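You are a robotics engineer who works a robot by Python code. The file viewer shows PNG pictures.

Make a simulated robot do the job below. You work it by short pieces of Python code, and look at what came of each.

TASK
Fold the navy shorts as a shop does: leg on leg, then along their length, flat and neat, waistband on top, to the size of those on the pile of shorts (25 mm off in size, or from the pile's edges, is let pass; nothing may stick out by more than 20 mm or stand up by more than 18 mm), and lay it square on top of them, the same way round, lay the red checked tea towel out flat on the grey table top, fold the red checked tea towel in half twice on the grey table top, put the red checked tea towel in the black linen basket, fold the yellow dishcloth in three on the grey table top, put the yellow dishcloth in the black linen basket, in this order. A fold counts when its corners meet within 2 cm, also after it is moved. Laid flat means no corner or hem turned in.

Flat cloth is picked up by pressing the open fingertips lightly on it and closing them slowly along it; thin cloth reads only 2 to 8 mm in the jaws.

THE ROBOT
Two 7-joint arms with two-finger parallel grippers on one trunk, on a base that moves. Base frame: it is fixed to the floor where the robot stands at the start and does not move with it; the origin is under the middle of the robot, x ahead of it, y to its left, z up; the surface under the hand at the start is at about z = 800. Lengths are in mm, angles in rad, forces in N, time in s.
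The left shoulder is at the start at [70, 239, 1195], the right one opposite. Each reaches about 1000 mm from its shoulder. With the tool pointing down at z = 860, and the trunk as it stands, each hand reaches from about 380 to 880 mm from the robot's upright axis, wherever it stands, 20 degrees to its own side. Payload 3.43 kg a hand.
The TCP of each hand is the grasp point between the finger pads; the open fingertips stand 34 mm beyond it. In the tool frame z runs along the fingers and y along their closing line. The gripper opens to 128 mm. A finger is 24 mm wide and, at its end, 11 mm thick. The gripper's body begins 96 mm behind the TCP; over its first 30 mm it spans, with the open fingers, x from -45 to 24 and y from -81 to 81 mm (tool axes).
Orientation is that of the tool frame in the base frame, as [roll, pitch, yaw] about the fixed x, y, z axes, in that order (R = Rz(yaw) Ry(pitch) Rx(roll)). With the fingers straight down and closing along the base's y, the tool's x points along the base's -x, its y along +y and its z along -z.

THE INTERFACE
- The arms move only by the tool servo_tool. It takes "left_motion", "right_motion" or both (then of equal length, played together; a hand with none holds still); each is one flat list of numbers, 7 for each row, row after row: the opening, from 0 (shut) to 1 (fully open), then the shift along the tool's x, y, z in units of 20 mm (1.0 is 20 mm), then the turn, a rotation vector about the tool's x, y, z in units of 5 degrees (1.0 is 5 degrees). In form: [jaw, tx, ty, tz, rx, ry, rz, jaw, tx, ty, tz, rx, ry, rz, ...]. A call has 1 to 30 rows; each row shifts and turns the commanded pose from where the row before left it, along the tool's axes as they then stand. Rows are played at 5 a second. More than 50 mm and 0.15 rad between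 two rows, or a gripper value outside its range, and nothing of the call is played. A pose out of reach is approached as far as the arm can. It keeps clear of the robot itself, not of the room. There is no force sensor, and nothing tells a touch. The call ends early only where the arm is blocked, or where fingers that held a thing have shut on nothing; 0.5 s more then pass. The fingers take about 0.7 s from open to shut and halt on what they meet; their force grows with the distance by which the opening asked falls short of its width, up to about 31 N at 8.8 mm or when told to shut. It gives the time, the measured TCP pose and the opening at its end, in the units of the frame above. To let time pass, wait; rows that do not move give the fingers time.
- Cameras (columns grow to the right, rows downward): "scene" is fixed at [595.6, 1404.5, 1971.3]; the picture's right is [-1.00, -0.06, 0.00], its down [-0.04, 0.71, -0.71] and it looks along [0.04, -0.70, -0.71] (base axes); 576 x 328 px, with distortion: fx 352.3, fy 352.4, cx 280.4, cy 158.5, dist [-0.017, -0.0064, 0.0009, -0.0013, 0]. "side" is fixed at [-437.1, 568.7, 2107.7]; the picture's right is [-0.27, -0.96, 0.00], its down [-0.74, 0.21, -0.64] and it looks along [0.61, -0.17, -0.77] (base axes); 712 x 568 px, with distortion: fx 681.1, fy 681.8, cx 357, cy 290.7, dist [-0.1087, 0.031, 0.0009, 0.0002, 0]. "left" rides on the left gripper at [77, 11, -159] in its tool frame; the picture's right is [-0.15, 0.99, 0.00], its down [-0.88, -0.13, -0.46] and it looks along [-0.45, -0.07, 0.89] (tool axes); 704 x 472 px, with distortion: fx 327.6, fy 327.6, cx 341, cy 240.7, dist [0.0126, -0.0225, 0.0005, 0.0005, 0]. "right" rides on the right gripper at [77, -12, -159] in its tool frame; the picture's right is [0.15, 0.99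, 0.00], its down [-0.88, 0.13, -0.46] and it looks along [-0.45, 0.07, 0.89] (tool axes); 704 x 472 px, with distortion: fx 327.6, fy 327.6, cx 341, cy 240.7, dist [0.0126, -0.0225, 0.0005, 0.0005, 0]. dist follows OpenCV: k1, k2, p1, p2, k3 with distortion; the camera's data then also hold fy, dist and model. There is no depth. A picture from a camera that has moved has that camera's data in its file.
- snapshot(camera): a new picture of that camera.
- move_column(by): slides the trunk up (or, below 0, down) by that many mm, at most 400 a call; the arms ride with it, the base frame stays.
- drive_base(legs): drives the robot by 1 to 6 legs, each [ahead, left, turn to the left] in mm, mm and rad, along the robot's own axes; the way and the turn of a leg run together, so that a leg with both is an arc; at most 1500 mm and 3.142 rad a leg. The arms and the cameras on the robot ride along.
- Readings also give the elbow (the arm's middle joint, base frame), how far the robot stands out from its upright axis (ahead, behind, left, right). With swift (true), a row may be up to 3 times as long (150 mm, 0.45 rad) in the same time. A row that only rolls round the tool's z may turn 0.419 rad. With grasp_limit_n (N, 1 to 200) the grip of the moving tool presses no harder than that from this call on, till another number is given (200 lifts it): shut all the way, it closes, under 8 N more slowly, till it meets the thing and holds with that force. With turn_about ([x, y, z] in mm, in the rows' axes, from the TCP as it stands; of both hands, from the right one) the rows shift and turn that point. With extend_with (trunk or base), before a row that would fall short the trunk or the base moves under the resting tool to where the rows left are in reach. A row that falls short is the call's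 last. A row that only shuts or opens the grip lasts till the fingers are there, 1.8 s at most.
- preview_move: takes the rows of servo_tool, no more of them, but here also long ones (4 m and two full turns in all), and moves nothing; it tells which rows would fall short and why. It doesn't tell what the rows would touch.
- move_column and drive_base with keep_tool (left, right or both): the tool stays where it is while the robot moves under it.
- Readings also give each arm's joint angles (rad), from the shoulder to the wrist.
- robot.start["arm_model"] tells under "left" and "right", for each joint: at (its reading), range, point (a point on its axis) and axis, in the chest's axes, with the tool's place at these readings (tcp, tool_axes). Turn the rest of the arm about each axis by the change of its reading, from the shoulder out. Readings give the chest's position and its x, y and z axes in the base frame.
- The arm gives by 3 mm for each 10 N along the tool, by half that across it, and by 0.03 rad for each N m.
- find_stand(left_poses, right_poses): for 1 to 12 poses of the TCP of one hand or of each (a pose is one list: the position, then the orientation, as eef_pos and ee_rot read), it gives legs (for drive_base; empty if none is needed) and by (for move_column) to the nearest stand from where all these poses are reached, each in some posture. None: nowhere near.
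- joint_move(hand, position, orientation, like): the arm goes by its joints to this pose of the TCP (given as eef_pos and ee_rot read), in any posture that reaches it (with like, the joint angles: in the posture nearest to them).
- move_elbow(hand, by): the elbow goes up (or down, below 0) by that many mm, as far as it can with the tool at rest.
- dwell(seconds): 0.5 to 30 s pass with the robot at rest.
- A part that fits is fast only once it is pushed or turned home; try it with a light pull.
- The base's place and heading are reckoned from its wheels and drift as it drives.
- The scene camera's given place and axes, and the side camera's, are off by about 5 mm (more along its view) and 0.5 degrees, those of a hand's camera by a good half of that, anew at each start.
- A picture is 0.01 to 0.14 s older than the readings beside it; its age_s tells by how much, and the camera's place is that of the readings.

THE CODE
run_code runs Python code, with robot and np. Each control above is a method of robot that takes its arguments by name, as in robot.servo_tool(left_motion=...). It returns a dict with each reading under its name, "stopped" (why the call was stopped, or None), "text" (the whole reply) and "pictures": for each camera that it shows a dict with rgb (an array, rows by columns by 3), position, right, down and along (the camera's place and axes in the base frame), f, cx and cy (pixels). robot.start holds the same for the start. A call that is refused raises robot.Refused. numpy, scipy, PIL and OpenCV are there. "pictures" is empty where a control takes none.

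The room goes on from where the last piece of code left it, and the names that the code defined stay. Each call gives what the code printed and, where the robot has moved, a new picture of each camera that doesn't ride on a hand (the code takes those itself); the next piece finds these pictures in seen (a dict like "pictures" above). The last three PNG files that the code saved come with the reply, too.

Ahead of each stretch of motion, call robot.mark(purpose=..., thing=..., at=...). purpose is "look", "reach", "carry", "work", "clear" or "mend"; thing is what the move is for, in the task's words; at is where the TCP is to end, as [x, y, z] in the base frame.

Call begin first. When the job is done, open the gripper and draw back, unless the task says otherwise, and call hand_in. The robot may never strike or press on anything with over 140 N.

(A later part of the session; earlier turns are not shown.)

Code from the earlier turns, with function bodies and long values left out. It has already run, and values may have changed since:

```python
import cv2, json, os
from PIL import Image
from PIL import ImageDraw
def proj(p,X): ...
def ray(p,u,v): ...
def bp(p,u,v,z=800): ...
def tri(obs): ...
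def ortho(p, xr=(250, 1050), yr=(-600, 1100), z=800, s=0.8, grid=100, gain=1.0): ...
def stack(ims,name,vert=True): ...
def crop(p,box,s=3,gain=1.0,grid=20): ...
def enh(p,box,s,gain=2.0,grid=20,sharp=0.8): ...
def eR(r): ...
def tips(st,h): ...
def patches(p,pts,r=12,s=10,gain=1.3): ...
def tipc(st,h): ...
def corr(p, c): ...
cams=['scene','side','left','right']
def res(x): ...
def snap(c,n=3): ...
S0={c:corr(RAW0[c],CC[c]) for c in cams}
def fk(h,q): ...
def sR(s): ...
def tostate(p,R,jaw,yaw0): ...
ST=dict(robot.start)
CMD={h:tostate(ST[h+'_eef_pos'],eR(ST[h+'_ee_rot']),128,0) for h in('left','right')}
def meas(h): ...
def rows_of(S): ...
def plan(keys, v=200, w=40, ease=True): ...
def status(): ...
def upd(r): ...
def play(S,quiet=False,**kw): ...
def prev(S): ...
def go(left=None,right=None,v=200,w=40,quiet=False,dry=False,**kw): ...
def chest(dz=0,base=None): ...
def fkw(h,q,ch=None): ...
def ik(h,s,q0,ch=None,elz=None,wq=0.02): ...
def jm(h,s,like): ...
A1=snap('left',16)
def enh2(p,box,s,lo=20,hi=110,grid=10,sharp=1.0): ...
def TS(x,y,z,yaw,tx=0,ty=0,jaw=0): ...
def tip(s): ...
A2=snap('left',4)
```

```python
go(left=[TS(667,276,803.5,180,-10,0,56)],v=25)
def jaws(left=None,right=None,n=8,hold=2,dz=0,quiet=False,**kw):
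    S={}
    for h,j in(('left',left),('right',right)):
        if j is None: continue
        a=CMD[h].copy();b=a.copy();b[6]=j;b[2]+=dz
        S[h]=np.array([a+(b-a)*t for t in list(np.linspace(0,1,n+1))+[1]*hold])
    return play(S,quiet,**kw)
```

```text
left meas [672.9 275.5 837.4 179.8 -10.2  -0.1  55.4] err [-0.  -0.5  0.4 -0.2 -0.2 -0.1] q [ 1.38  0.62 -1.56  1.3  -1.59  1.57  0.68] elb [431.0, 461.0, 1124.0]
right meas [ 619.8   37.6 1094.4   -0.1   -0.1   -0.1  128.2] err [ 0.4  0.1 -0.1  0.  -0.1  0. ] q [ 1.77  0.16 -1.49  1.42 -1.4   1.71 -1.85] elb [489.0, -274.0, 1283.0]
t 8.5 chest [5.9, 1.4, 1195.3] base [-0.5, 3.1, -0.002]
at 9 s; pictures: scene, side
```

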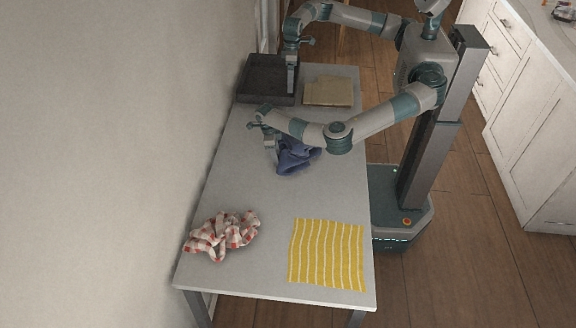

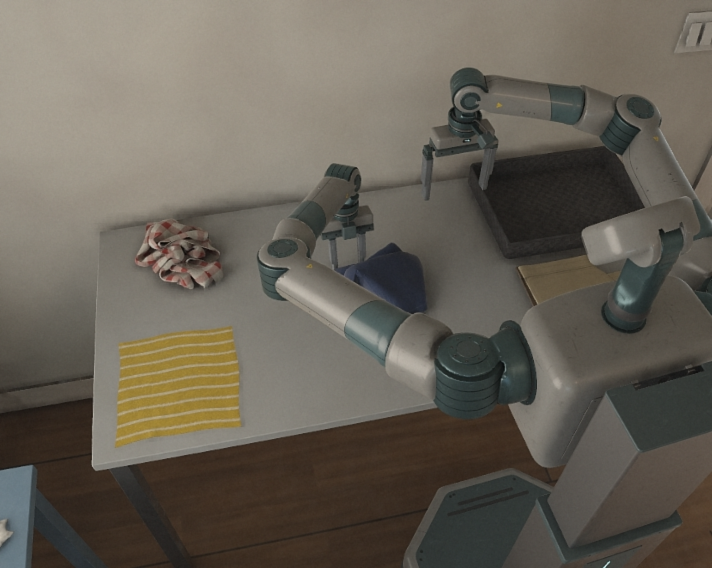

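```python
go(left=[TS(666,276,800.3,180,-10,0,56)],v=25)
A3=snap('left',2)
if meas('left')[2]-CMD['left'][2]>0.9:
    jaws(left=0,n=8)
A4=snap('left',4)
stack([enh(A3,(230,140,460,300),3,1.9),enh(A4,(230,140,460,300),3,1.9)],'a.png',False)
```

```text
left meas [672.1 275.7 836.3 179.8 -10.2  -0.1  55.4] err [ 0.2 -0.3  2.5 -0.2 -0.2 -0.1] q [ 1.37  0.62 -1.56  1.3  -1.59  1.56  0.68] elb [431.0, 461.0, 1124.0]
right meas [ 619.6   37.5 1094.7   -0.1   -0.    -0.1  128.2] err [0.2 0.  0.2 0.  0.  0. ] q [ 1.77  0.16 -1.49  1.42 -1.4   1.71 -1.85] elb [489.0, -274.0, 1283.0]
t 9.1 chest [5.6, 1.2, 1195.4] base [-0.5, 3.1, -0.002]
left meas [671.8 275.8 836.5 180.1  -9.9   0.2   3.6] err [-0.1 -0.2  2.7  0.1  0.1  0.2] q [ 1.37  0.62 -1.56  1.3  -1.6   1.56  0.69] elb [431.0, 461.0, 1124.0]
right meas [ 619.5   37.5 1094.6   -0.1   -0.    -0.1  128.2] err [0.1 0.  0.1 0.  0.  0. ] q [ 1.77  0.16 -1.49  1.42 -1.4   1.71 -1.85] elb [489.0, -274.0, 1283.0]
t 12.0 chest [5.4, 1.2, 1195.3] base [-0.5, 3.1, -0.002]
at 12 s; pictures: scene, side, a.png
```

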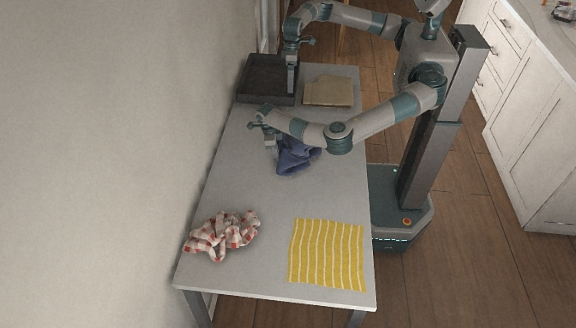

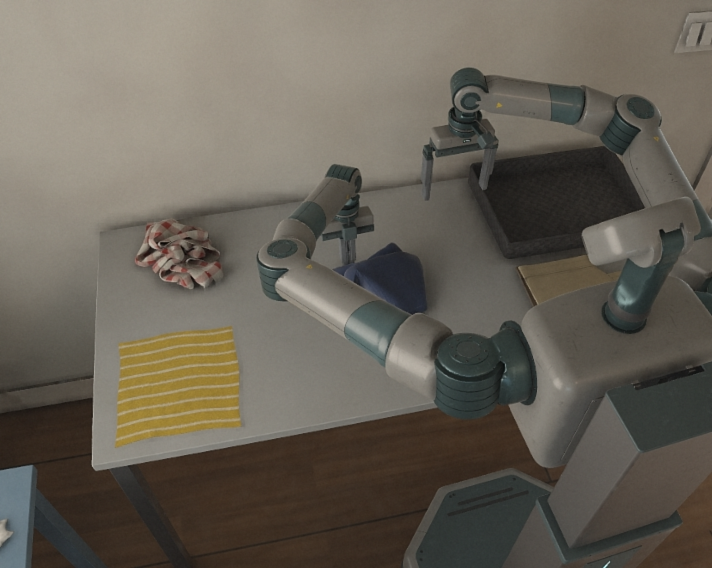

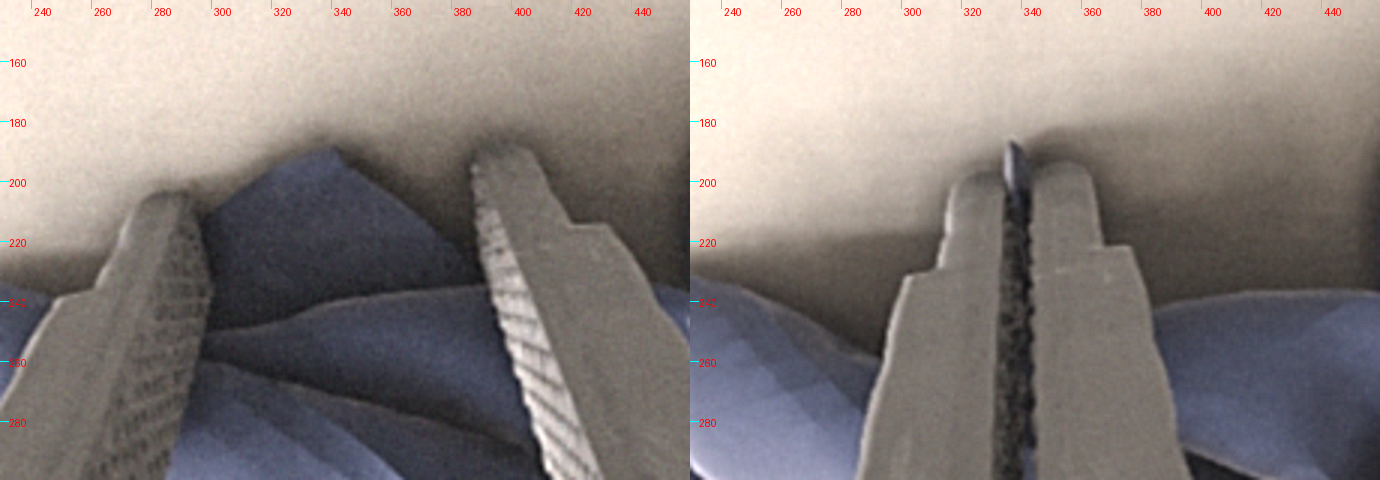

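```python
ZT=801.
def AZ(x,y,z,az,tilt,roll=0,jaw=0,tipref=True,h='left'):
    # fingers lean by tilt toward azimuth az; roll 0: camera on the upper side
    yaw=(180+az if h=='left' else az-180)+roll
    f=TS if tipref else (lambda *a:np.array(a,float))
    return f(x,y,z,yaw,tilt*np.cos(np.radians(az)),tilt*np.sin(np.radians(az)),jaw)
c=CMD['right']
Lk=[TS(685,280,870,180,-5,0,0),TS(680,285,1050,180,18,0,0),TS(650,290,1280,180,48,0,0),TS(630,290,1490,180,70,0,0)]
Rf=AZ(570,-50,1130,75,80,0,128,h='right')
Rk=[c+(Rf-c)*t for t in(.12,.42,.75,1)]
go(left=Lk,right=Rk,v=[110,200,220,200],dry=True)
```

```text
preview 21 rows: every row is in reach
at 12 s; pictures: scene, side
```

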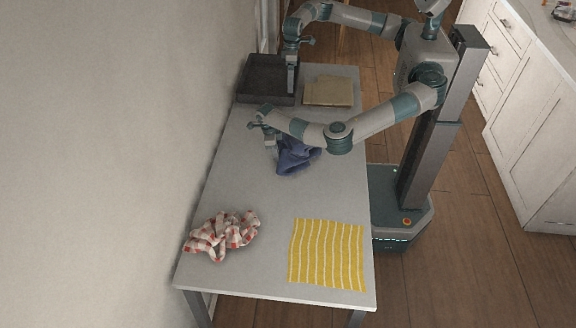

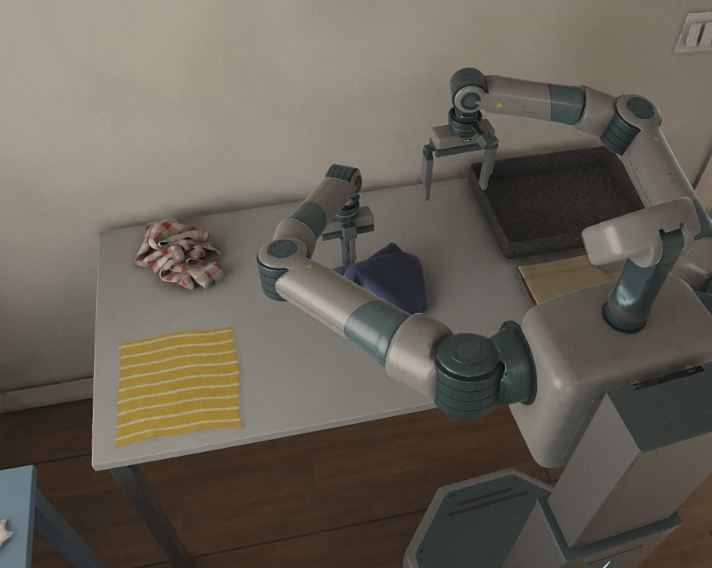

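```python
robot.mark(purpose='work',thing='navy shorts',at=Lk[-1][:3].round().tolist())
go(left=Lk,right=Rk,v=[100,170,200,180])
def look(n=3): return {c:snap(c,n) for c in cams}
B=look()
stack([enh(B['right'],(0,0,704,472),1.2,1.5,50),enh(B['left'],(0,0,704,472),1.2,1.5,50)],'a.png')
stack([enh(B['scene'],(220,0,380,200),4.5,1.5),enh(B['side'],(250,0,480,360),2.5,1.6)],'b.png',False)
```

```text
left meas [ 597.9  290.  1501.3  179.8   69.8    0.     3.6] err [-0.2  0.  -0.3 -0.2 -0.2  0. ] q [ 2.18  0.87 -1.15  1.93 -1.95  1.64  0.96] elb [306.0, 549.0, 1377.0]
right meas [ 560.1  -83.8 1137.  -104.7   20.7   77.3  128.2] err [-1.2 -1.5  1.1  0.3  0.  -0. ] q [ 1.12  0.98 -1.04  2.14 -1.19  0.49 -0.5 ] elb [312.0, -581.0, 1098.0]
t 17.5 chest [4.3, 0.1, 1195.3] base [-0.5, 3.1, -0.002]
at 18 s; pictures: scene, side, a.png, b.png
```

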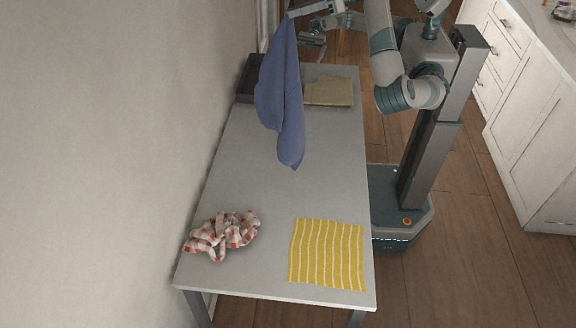

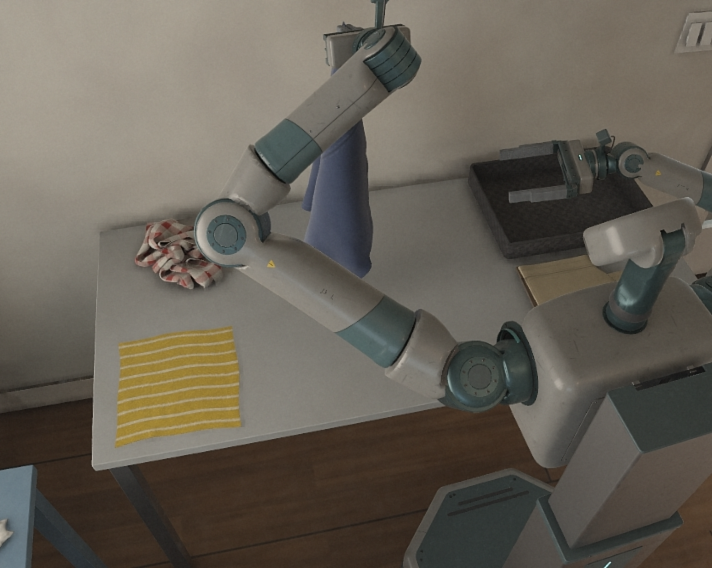

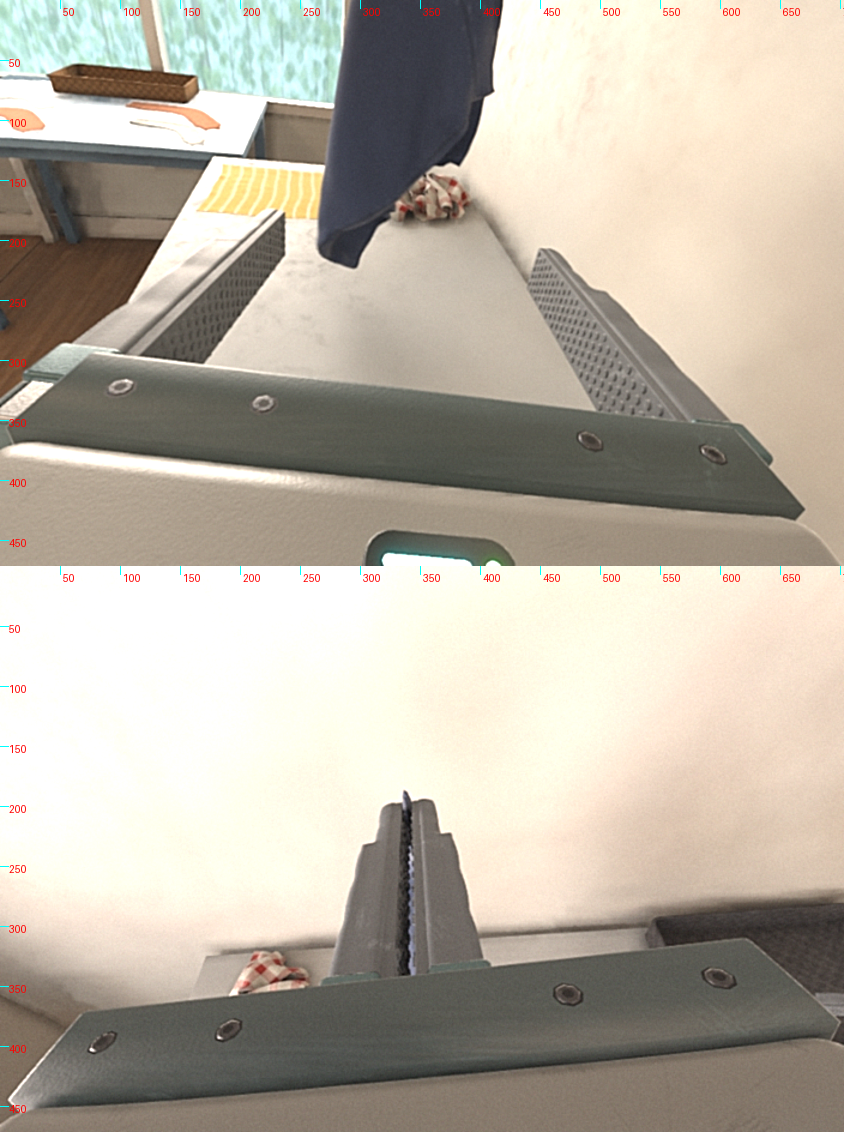

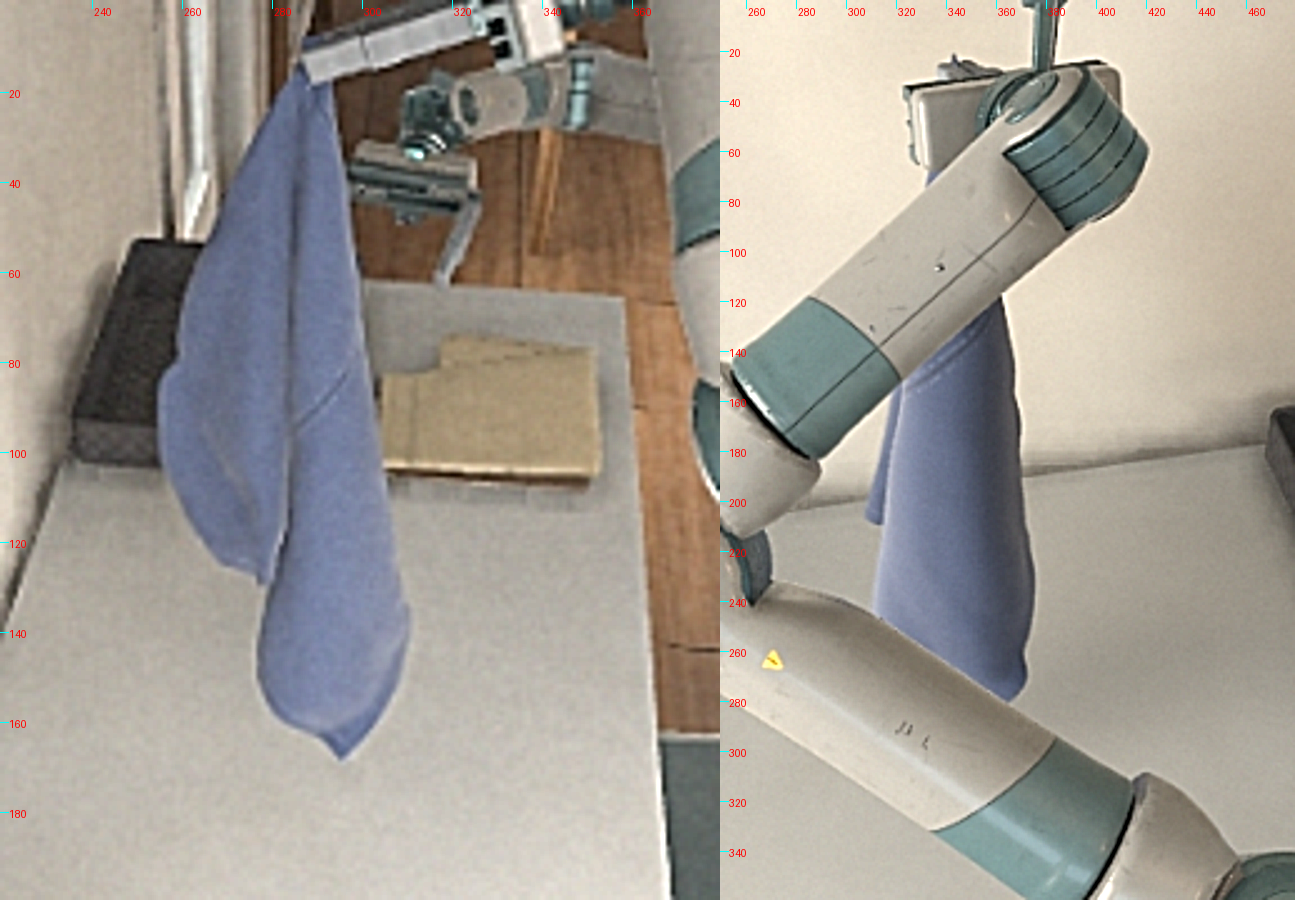

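```python
B=look(12)
stack([enh2(B['right'],(250,0,430,235),4.6,15,90,20),enh2(B['scene'],(248,0,318,175),6.2,40,150,10)],'a.png',False)
enh2(B['side'],(295,110,390,290),6,25,130,10).save('b.png')
print(robot.dwell.__doc__)
```

```text
None
at 21 s; pictures: a.png, b.png
```

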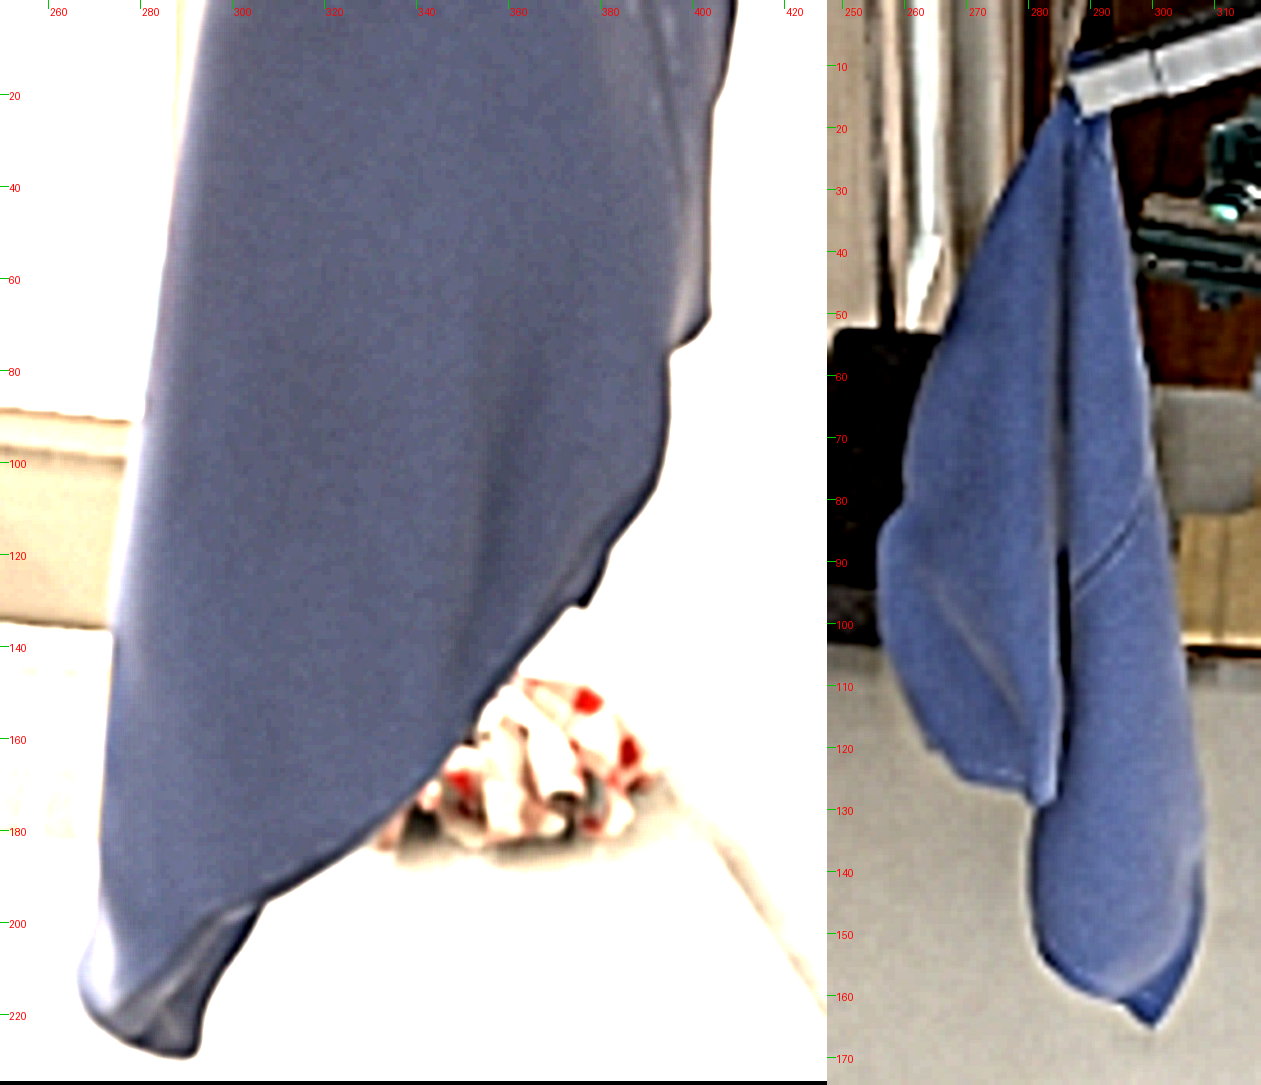

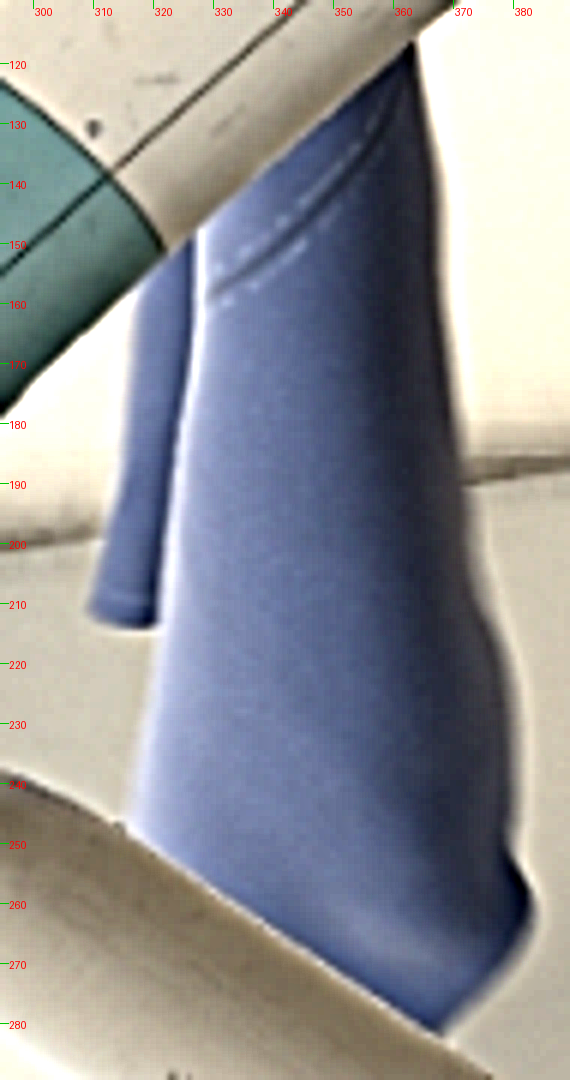

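```python
B=look(3)
C_=look(3)
for c in('right','scene'): print(c,np.abs(B[c]['rgb'].astype(int)-C_[c]['rgb']).max(2).__gt__(25).sum())
stack([enh2(C_['right'],(330,0,440,170),6,15,90,10),enh2(C_['scene'],(248,0,318,175),6,40,150,10)],'a.png',False)
p=C_['right'];g=tip(meas('left'))
for t in range(380,620,20):
    X=p['position']+ray(p,404,68)*t;print(t,X.round(),round(np.linalg.norm(X-g)),proj(C_['scene'],X).round(1),proj(C_['side'],X).round(1))
```

```text
right 556
scene 29
380 [ 667.  123. 1186.] 349 [278.6  69.1] [416.8 141.9]
400 [ 676.  141. 1183.] 344 [276.4  72. ] [407.6 141.9]
420 [ 684.  159. 1180.] 340 [274.1  74.9] [398.4 142. ]
440 [ 692.  177. 1177.] 338 [271.8  77.8] [389.3 142.1]
460 [ 700.  195. 1174.] 336 [269.4  80.8] [380.3 142.1]
480 [ 709.  213. 1172.] 336 [267.   83.9] [371.2 142.2]
500 [ 717.  231. 1169.] 337 [264.6  87. ] [362.3 142.3]
520 [ 725.  249. 1166.] 340 [262.2  90.1] [353.4 142.4]
540 [ 733.  267. 1163.] 343 [259.7  93.3] [344.5 142.5]
560 [ 741.  285. 1161.] 347 [257.2  96.5] [335.7 142.6]
580 [ 750.  303. 1158.] 353 [254.6  99.8] [326.9 142.7]
600 [ 758.  321. 1155.] 360 [252.  103.2] [318.2 142.8]
at 23 s; pictures: a.png
```

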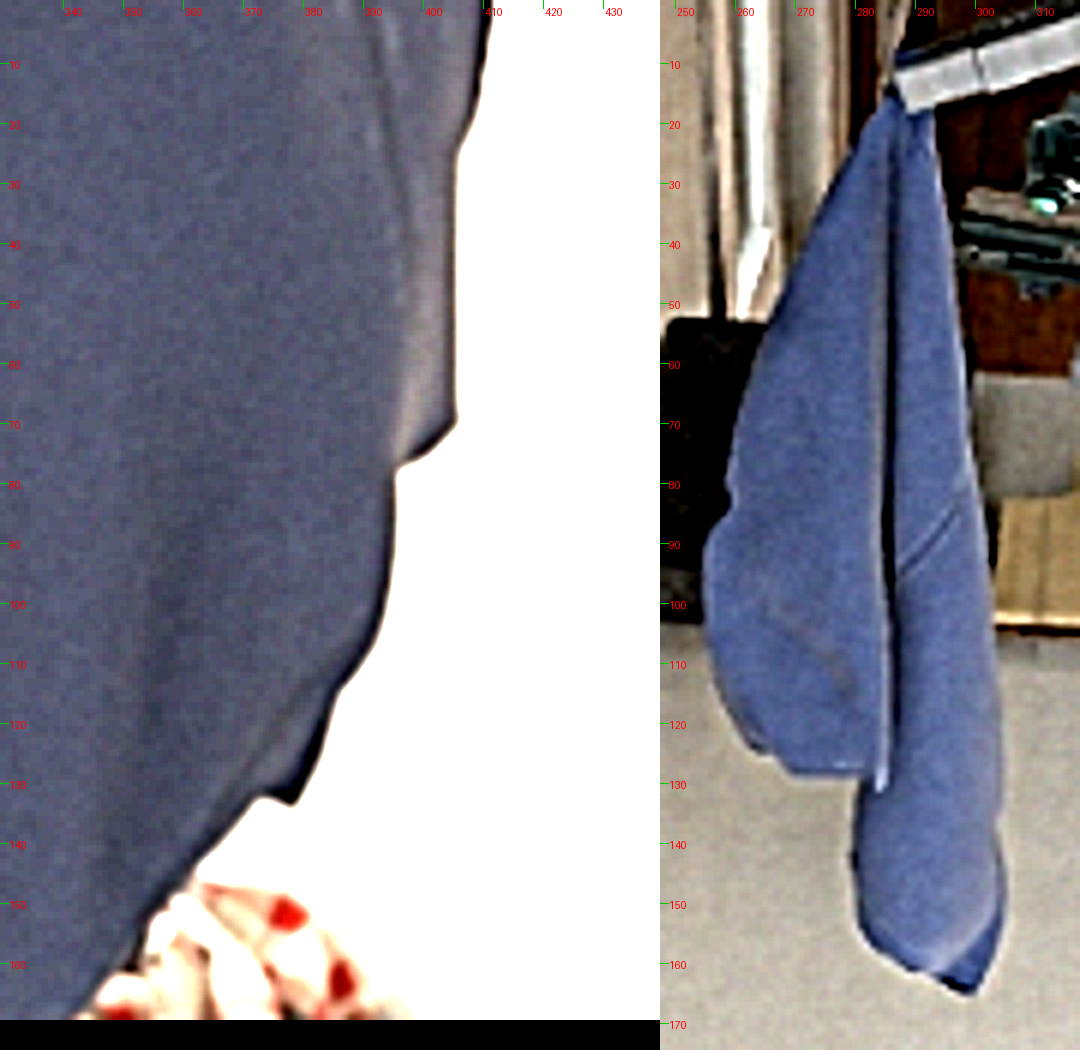

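```python
C_=look(1)
stack([enh2(C_['right'],(250,0,430,235),3.6,15,90,20,.5),enh2(C_['scene'],(248,0,318,175),4.8,40,150,10,.5),enh2(C_['side'],(295,110,390,290),4.6,25,130,10,.5)],'a.png',False)
for n,o in [('seam low',[(B['scene'],287,94),(B['side'],329,159)]),('seam mid',[(B['scene'],297,84),(B['side'],345,146)]),('short',[(B['scene'],284,131),(B['side'],310,211)]),('short2',[(B['scene'],262,124),(B['right'],378,133)]),('low',[(B['scene'],299,165),(B['right'],290,228)])]:
    X,e=tri(o);print(n,X.round(),round(np.linalg.norm(X-g)),e)
```

```text
seam low [ 626.  329. 1212.] 281 [array([-0.4, -0.7]), array([-0.5,  1.3])]
seam mid [ 596.  307. 1252.] 241 [array([-1.5, -3.2]), array([-2.2,  6.1])]
short [ 633.  374. 1070.] 428 [array([-0.4, -0.7]), array([-0.5,  1.3])]
short2 [ 729.  313. 1049.] 452 [array([-1.3, -0.7]), array([-3.4,  0.8])]
low [579. 331. 836.] 657 [array([-3.5, -0.6]), array([-7.7,  0.1])]
at 25 s; pictures: a.png
```

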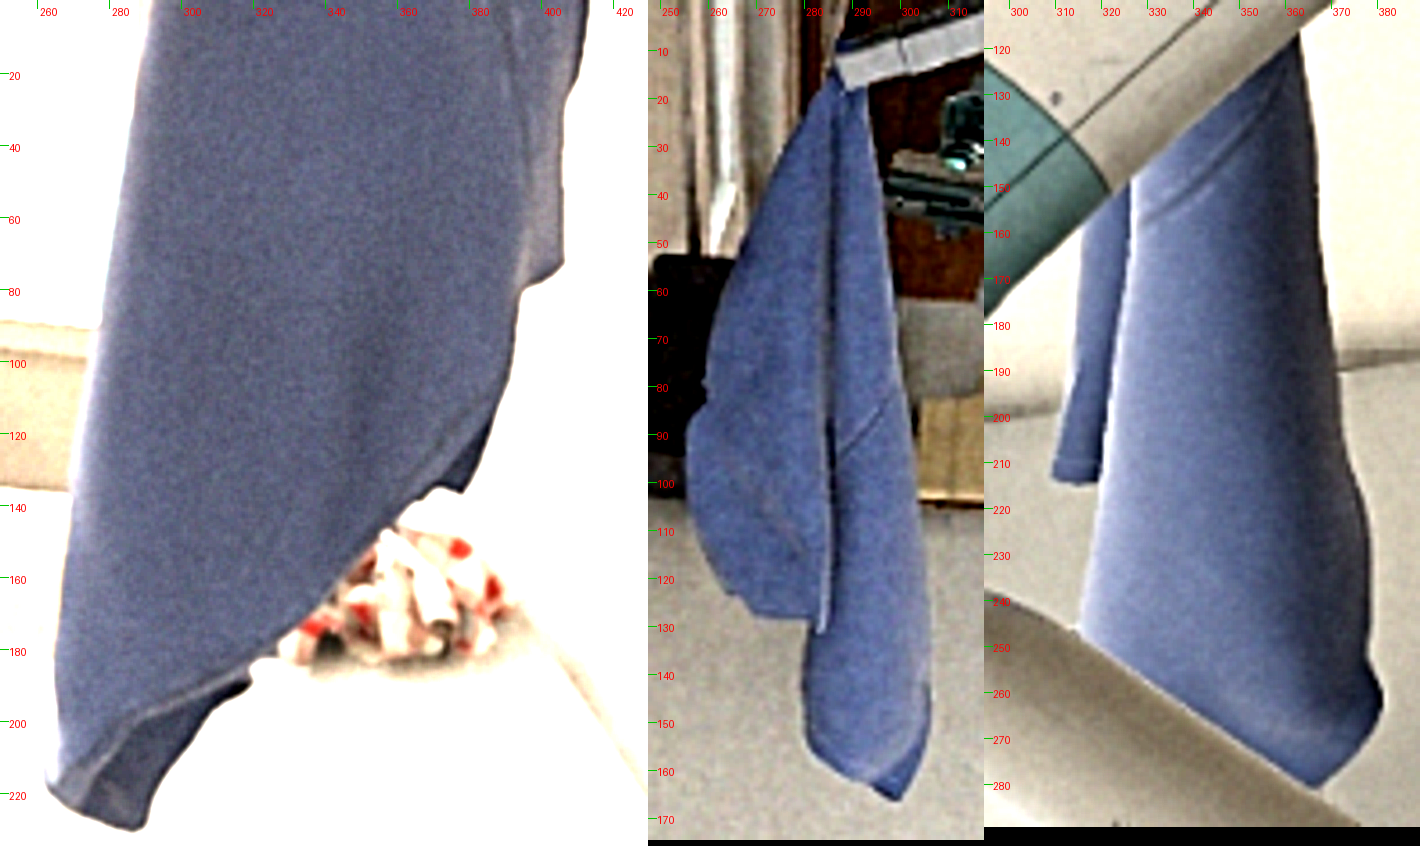

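```python
def arc(h,f,n=4): return [f(t) for t in np.linspace(0,1,n+1)[1:]]
Lk=arc('left',lambda t:AZ(630-40*t,290-25*t,1490-5*t,-80*t,70,0,0))
Rk=arc('right',lambda t:AZ(570+45*t,-50+45*t,1130+35*t,75+30*t,80+8*t,0,128,h='right'))
r=go(left=Lk,right=Rk,v=100,w=25,dry=True)
if 'every row' in r['text']:
    robot.mark(purpose='reach',thing='navy shorts',at=Rk[-1][:3].round().tolist())
    go(left=Lk,right=Rk,v=100,w=25)
    upd(robot.dwell(seconds=2))
    D_=look(1)
    stack([enh(D_['right'],(150,0,550,330),2.4,2.0,20),enh2(D_['scene'],(255,0,335,175),4.6,40,150,10,.5)],'a.png',False)
```

```text
preview 17 rows: every row is in reach
left meas [ 585.2  296.5 1496.   100.1   12.2  -68.7    2.9] err [ 0.7  0.  -0.6  0.1  0.1  0.2] q [ 1.84  0.85 -0.77  1.22 -0.83  1.61 -0.49] elb [353.0, 545.0, 1300.0]
right meas [ 623.2  -39.3 1167.5  -75.2  -22.4   84.9  128.2] err [-0.6 -1.5  1.3 -0.2  0.3 -0.1] q [ 1.12  0.55 -0.82  1.49 -0.69  1.2  -1.09] elb [419.0, -444.0, 1052.0]
t 32.2 chest [5.6, 0.9, 1195.5] base [-0.5, 3.1, -0.002]
at 34 s; pictures: scene, side, a.png
```

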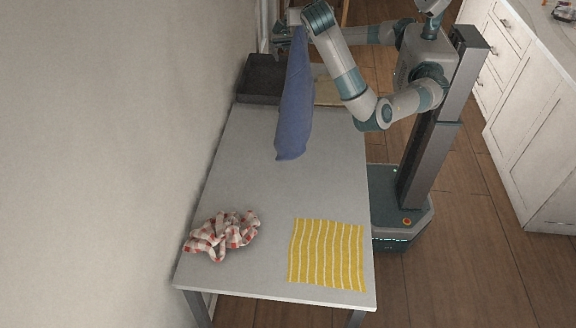

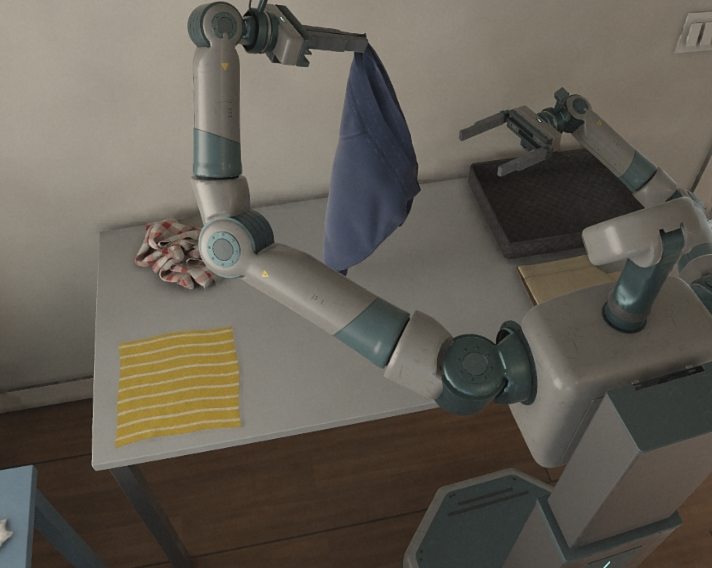

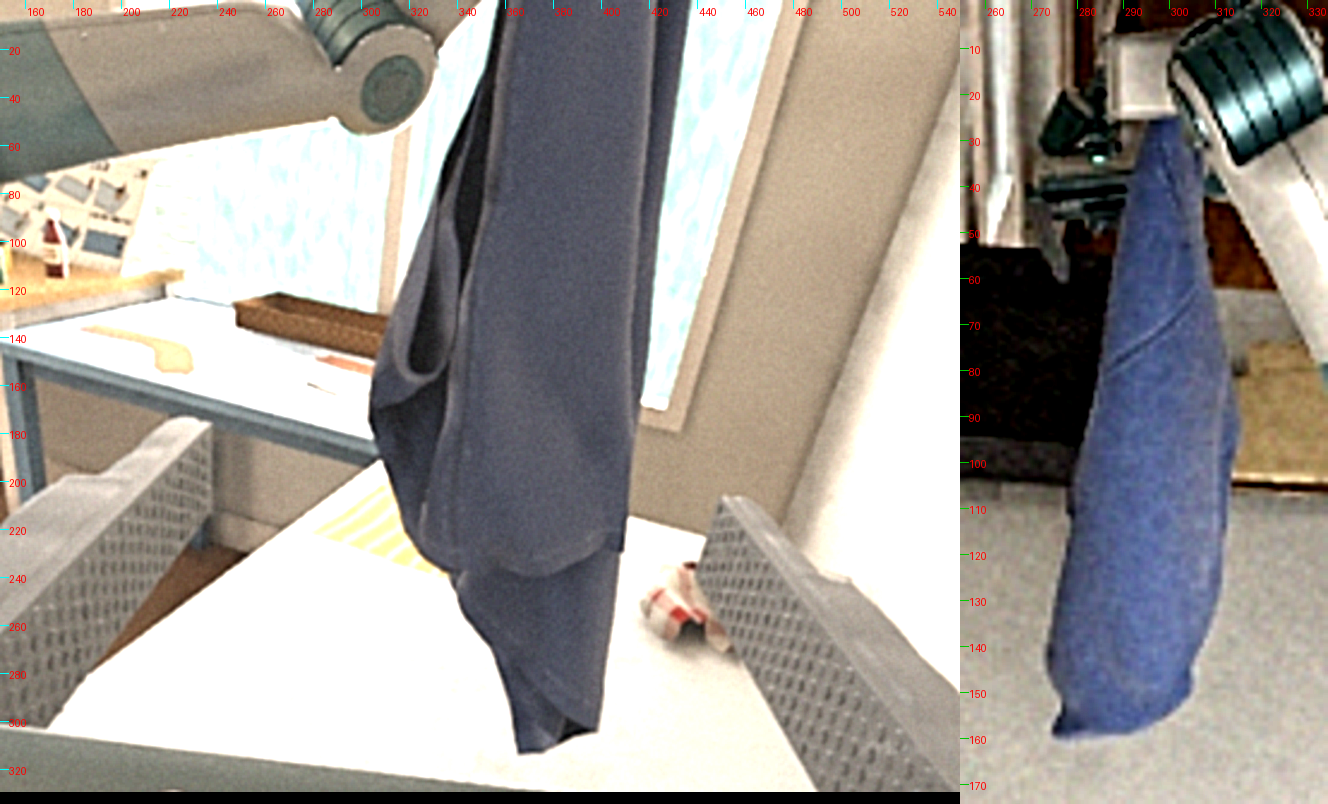

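```python
D_=look(2)
stack([enh2(D_['right'],(290,40,400,250),4.6,15,100,10,.5),enh2(D_['side'],(315,20,435,290),3.6,25,130,10,.5),enh(D_['left'],(300,170,390,360),4,1.5)],'a.png',False)
enh2(D_['side'],(385,130,430,230),10,25,130,5,.5).save('b.png')
```

```text
at 37 s; pictures: a.png, b.png
```

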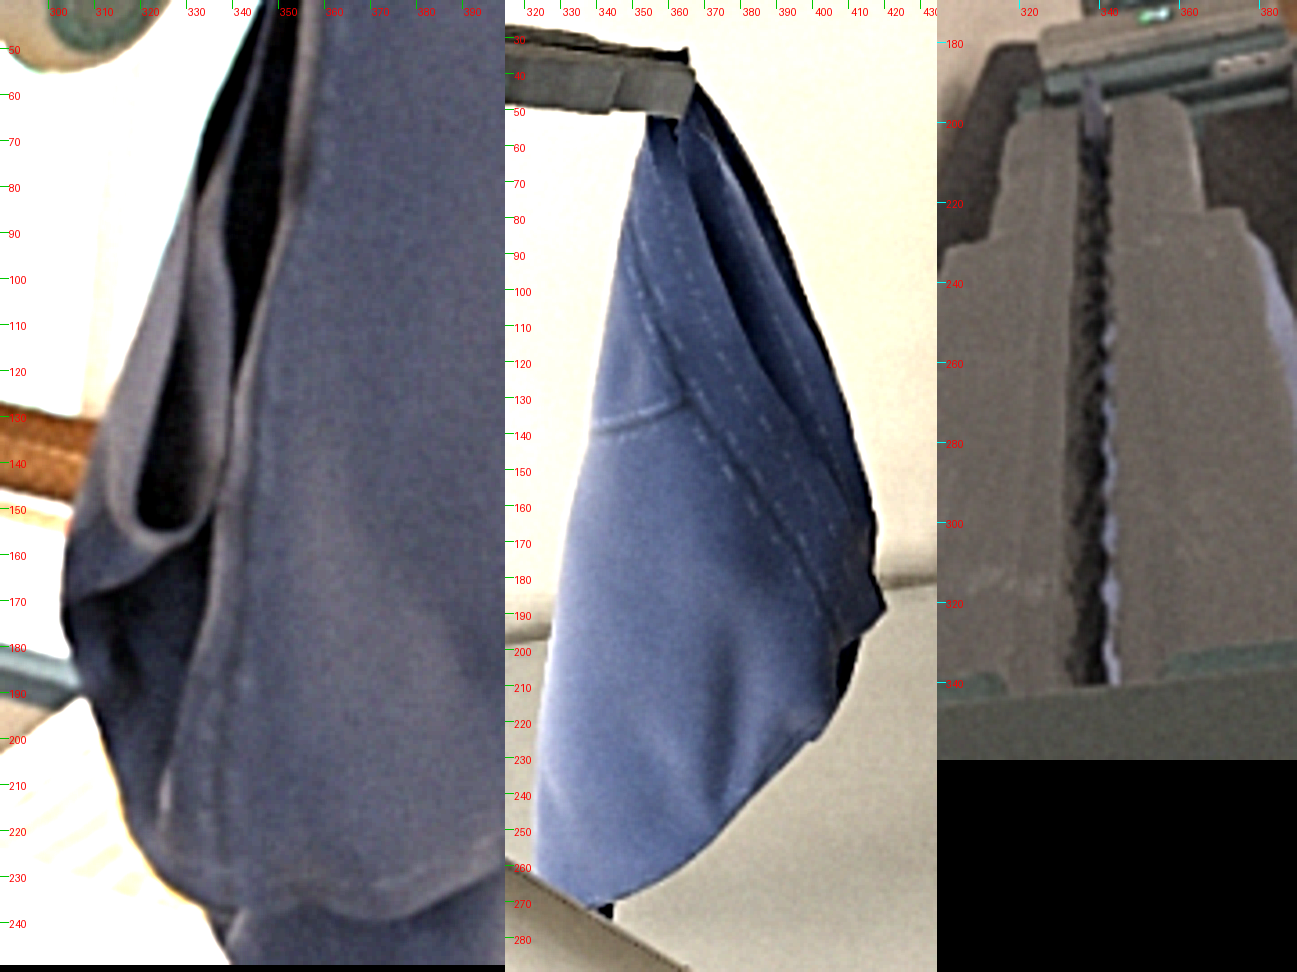

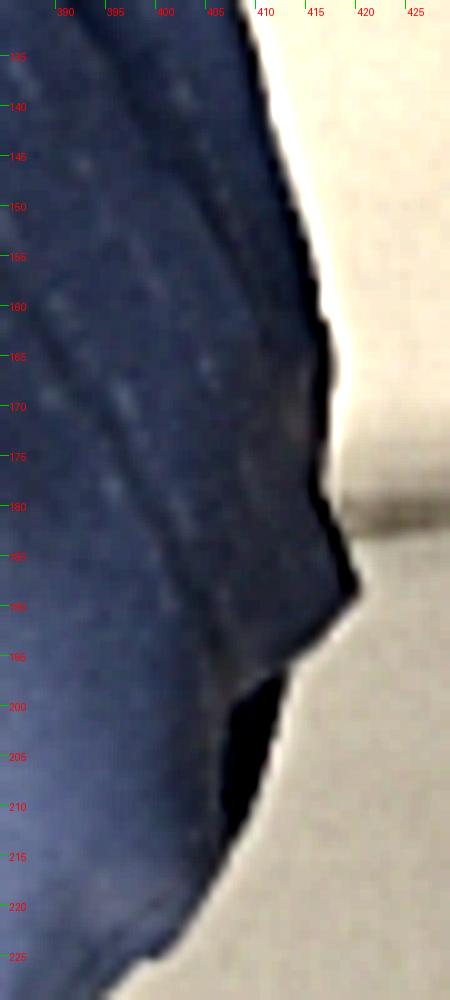

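```python
g=tip(meas('left'))
X,e=tri([(D_['right'],325,157.5),(D_['side'],420,189)]);print('corner',X,np.linalg.norm(X-g),e)
X2,e=tri([(D_['right'],304,169),(D_['side'],407.5,199)]);print('band end',X2,np.linalg.norm(X2-X),e)
X3,e=tri([(D_['right'],331,85),(D_['side'],405,152)]);print('rim cross',X3,e)
# epipolar match of the side-camera silhouette with the other leg's seam in the right picture
seam=np.array([(356,20),(355,45),(352,70),(348,95),(342,120),(338,145),(335,170),(330,195),(324,215)],float)
sil=np.array([(380,65),(390,85),(400,108),(409,133),(414,150),(417,167),(416,180),(412.5,197),(410,207),(406,217),(401,224)],float)
def curve(c,n=200):
    t=np.linspace(0,len(c)-1,n);return np.stack([np.interp(t,np.arange(len(c)),c[:,i]) for i in(0,1)],1)
for uv in seam:
    best=min(((np.abs(tri([(D_['right'],*uv),(D_['side'],*w)])[1]).sum(),tuple(w)) for w in curve(sil,60)))
    print(uv,best[0].round(1),np.round(best[1]),tri([(D_['right'],*uv),(D_['side'],*best[1])])[0].round())
print(D_['right']['position'])
```

```text
corner [ 556.31  150.61 1150.67] 354.71841593507713 [array([ 1.2, -0.7]), array([0.4, 0.6])]
band end [ 535.93  175.5  1132.92] 36.747976699962734 [array([10.4, -5.8]), array([4.1, 5.5])]
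rim cross [ 557.92  180.54 1232.76] [array([ 14.9, -11.7]), array([4. , 8.9])]
[356.  20.] 2.2 [411. 140.] [ 562.  178. 1281.]
[355.  45.] 2.2 [413. 148.] [ 565.  171. 1258.]
[352.  70.] 1.7 [415. 154.] [ 568.  165. 1238.]
[348.  95.] 0.7 [416. 163.] [ 569.  160. 1215.]
[342. 120.] 0.5 [417. 173.] [ 566.  158. 1190.]
[338. 145.] 1.7 [416. 182.] [ 566.  158. 1165.]
[335. 170.] 0.3 [413. 193.] [ 566.  162. 1135.]
[330. 195.] 0.0 [410. 207.] [ 562.  168. 1101.]
[324. 215.] 0.5 [401. 224.] [ 553.  189. 1063.]
[ 651.65 -192.77 1249.06]
at 37 s; pictures: none, as the robot has not moved
```

```python
az=118;d=np.array([np.cos(np.radians(az)),np.sin(np.radians(az)),0]);rt=np.array([d[1],-d[0],0])
U=np.array([556,151,1151.])
jw=44
T=U+[0,0,18]-d*45-rt*(jw/2+5)+[0,0,10]
Rk=[(CMD['right']+AZ(*T,az,78,0,jw,h='right'))/2,AZ(*T,az,78,0,jw,h='right')]
r=go(right=Rk,v=90,w=25,dry=True)
if 'every row' in r['text']:
    robot.mark(purpose='reach',thing='navy shorts',at=Rk[-1][:3].round().tolist())
    go(right=Rk,v=90,w=25)
    E_=look(1)
    stack([enh(E_['right'],(220,40,480,330),3.4,2.0,20),enh2(E_['side'],(385,110,485,230),6,25,150,10,.5)],'a.png',False)
```

```text
preview 8 rows: every row is in reach
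left meas [ 584.5  297.  1496.4  100.1   12.2  -68.7    2.9] err [ 0.   0.5 -0.2  0.1  0.1  0.2] q [ 1.85  0.85 -0.77  1.22 -0.83  1.61 -0.49] elb [353.0, 545.0, 1300.0]
right meas [ 568.3   68.3 1187.   -62.2  -36.6   68.8   44.3] err [-0.6 -0.9  0.9 -0.2 -0.  -0. ] q [ 1.29  0.37 -0.96  1.48 -0.75  1.27 -1.  ] elb [468.0, -369.0, 1100.0]
t 40.4 chest [5.5, 1.4, 1194.8] base [-0.5, 3.1, -0.002]
at 40 s; pictures: scene, side, a.png
```

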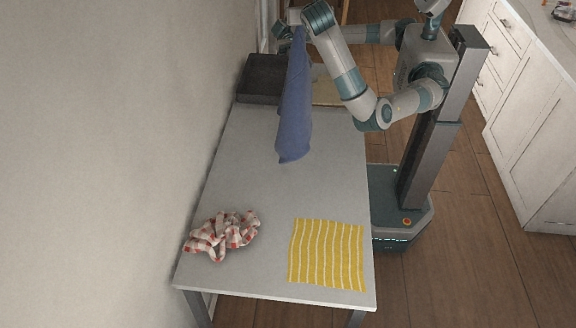

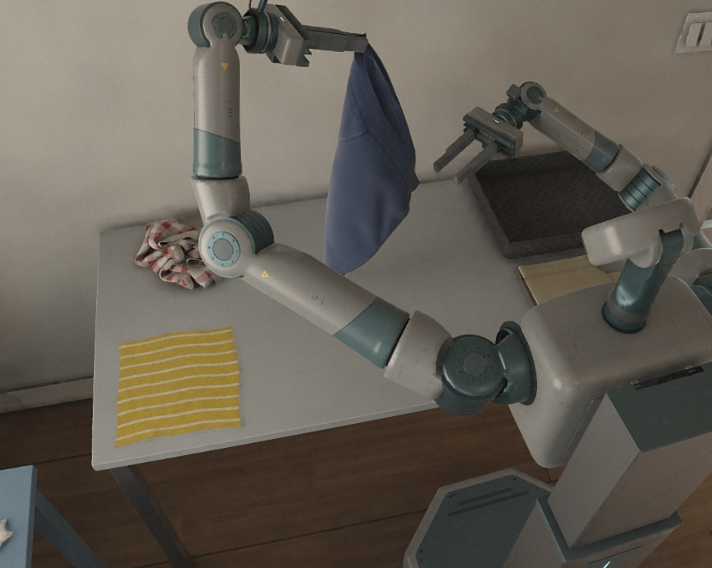

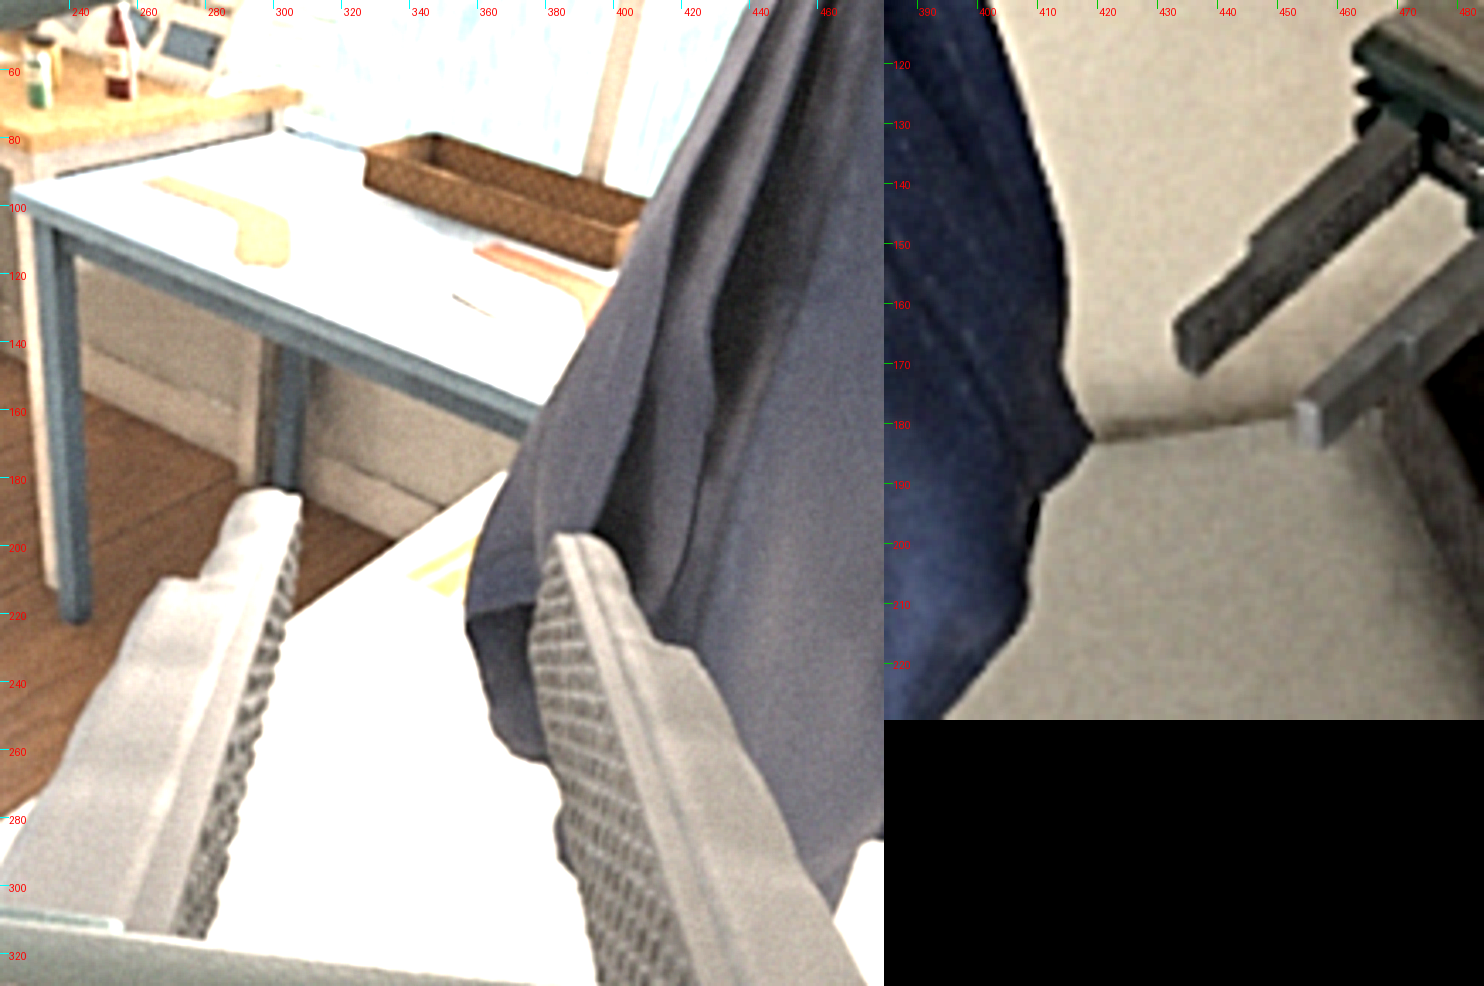

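```python
seq=[]
for i in range(5):
    upd(robot.dwell(seconds=0.5))
    seq.append((ST['time'],snap('right',1),snap('side',1)))
print([s[0] for s in seq])
stack([Image.fromarray(np.hstack([np.asarray(enh(s[1],(345,100,455,280),2.6,2.2,20)) for s in seq])),Image.fromarray(np.hstack([np.asarray(enh2(s[2],(395,150,445,220),5.7,25,150,10,.5)) for s in seq]))],'a.png')
```

```text
[41.2, 41.8, 42.4, 42.9, 43.5]
at 44 s; pictures: scene, side, a.png
```

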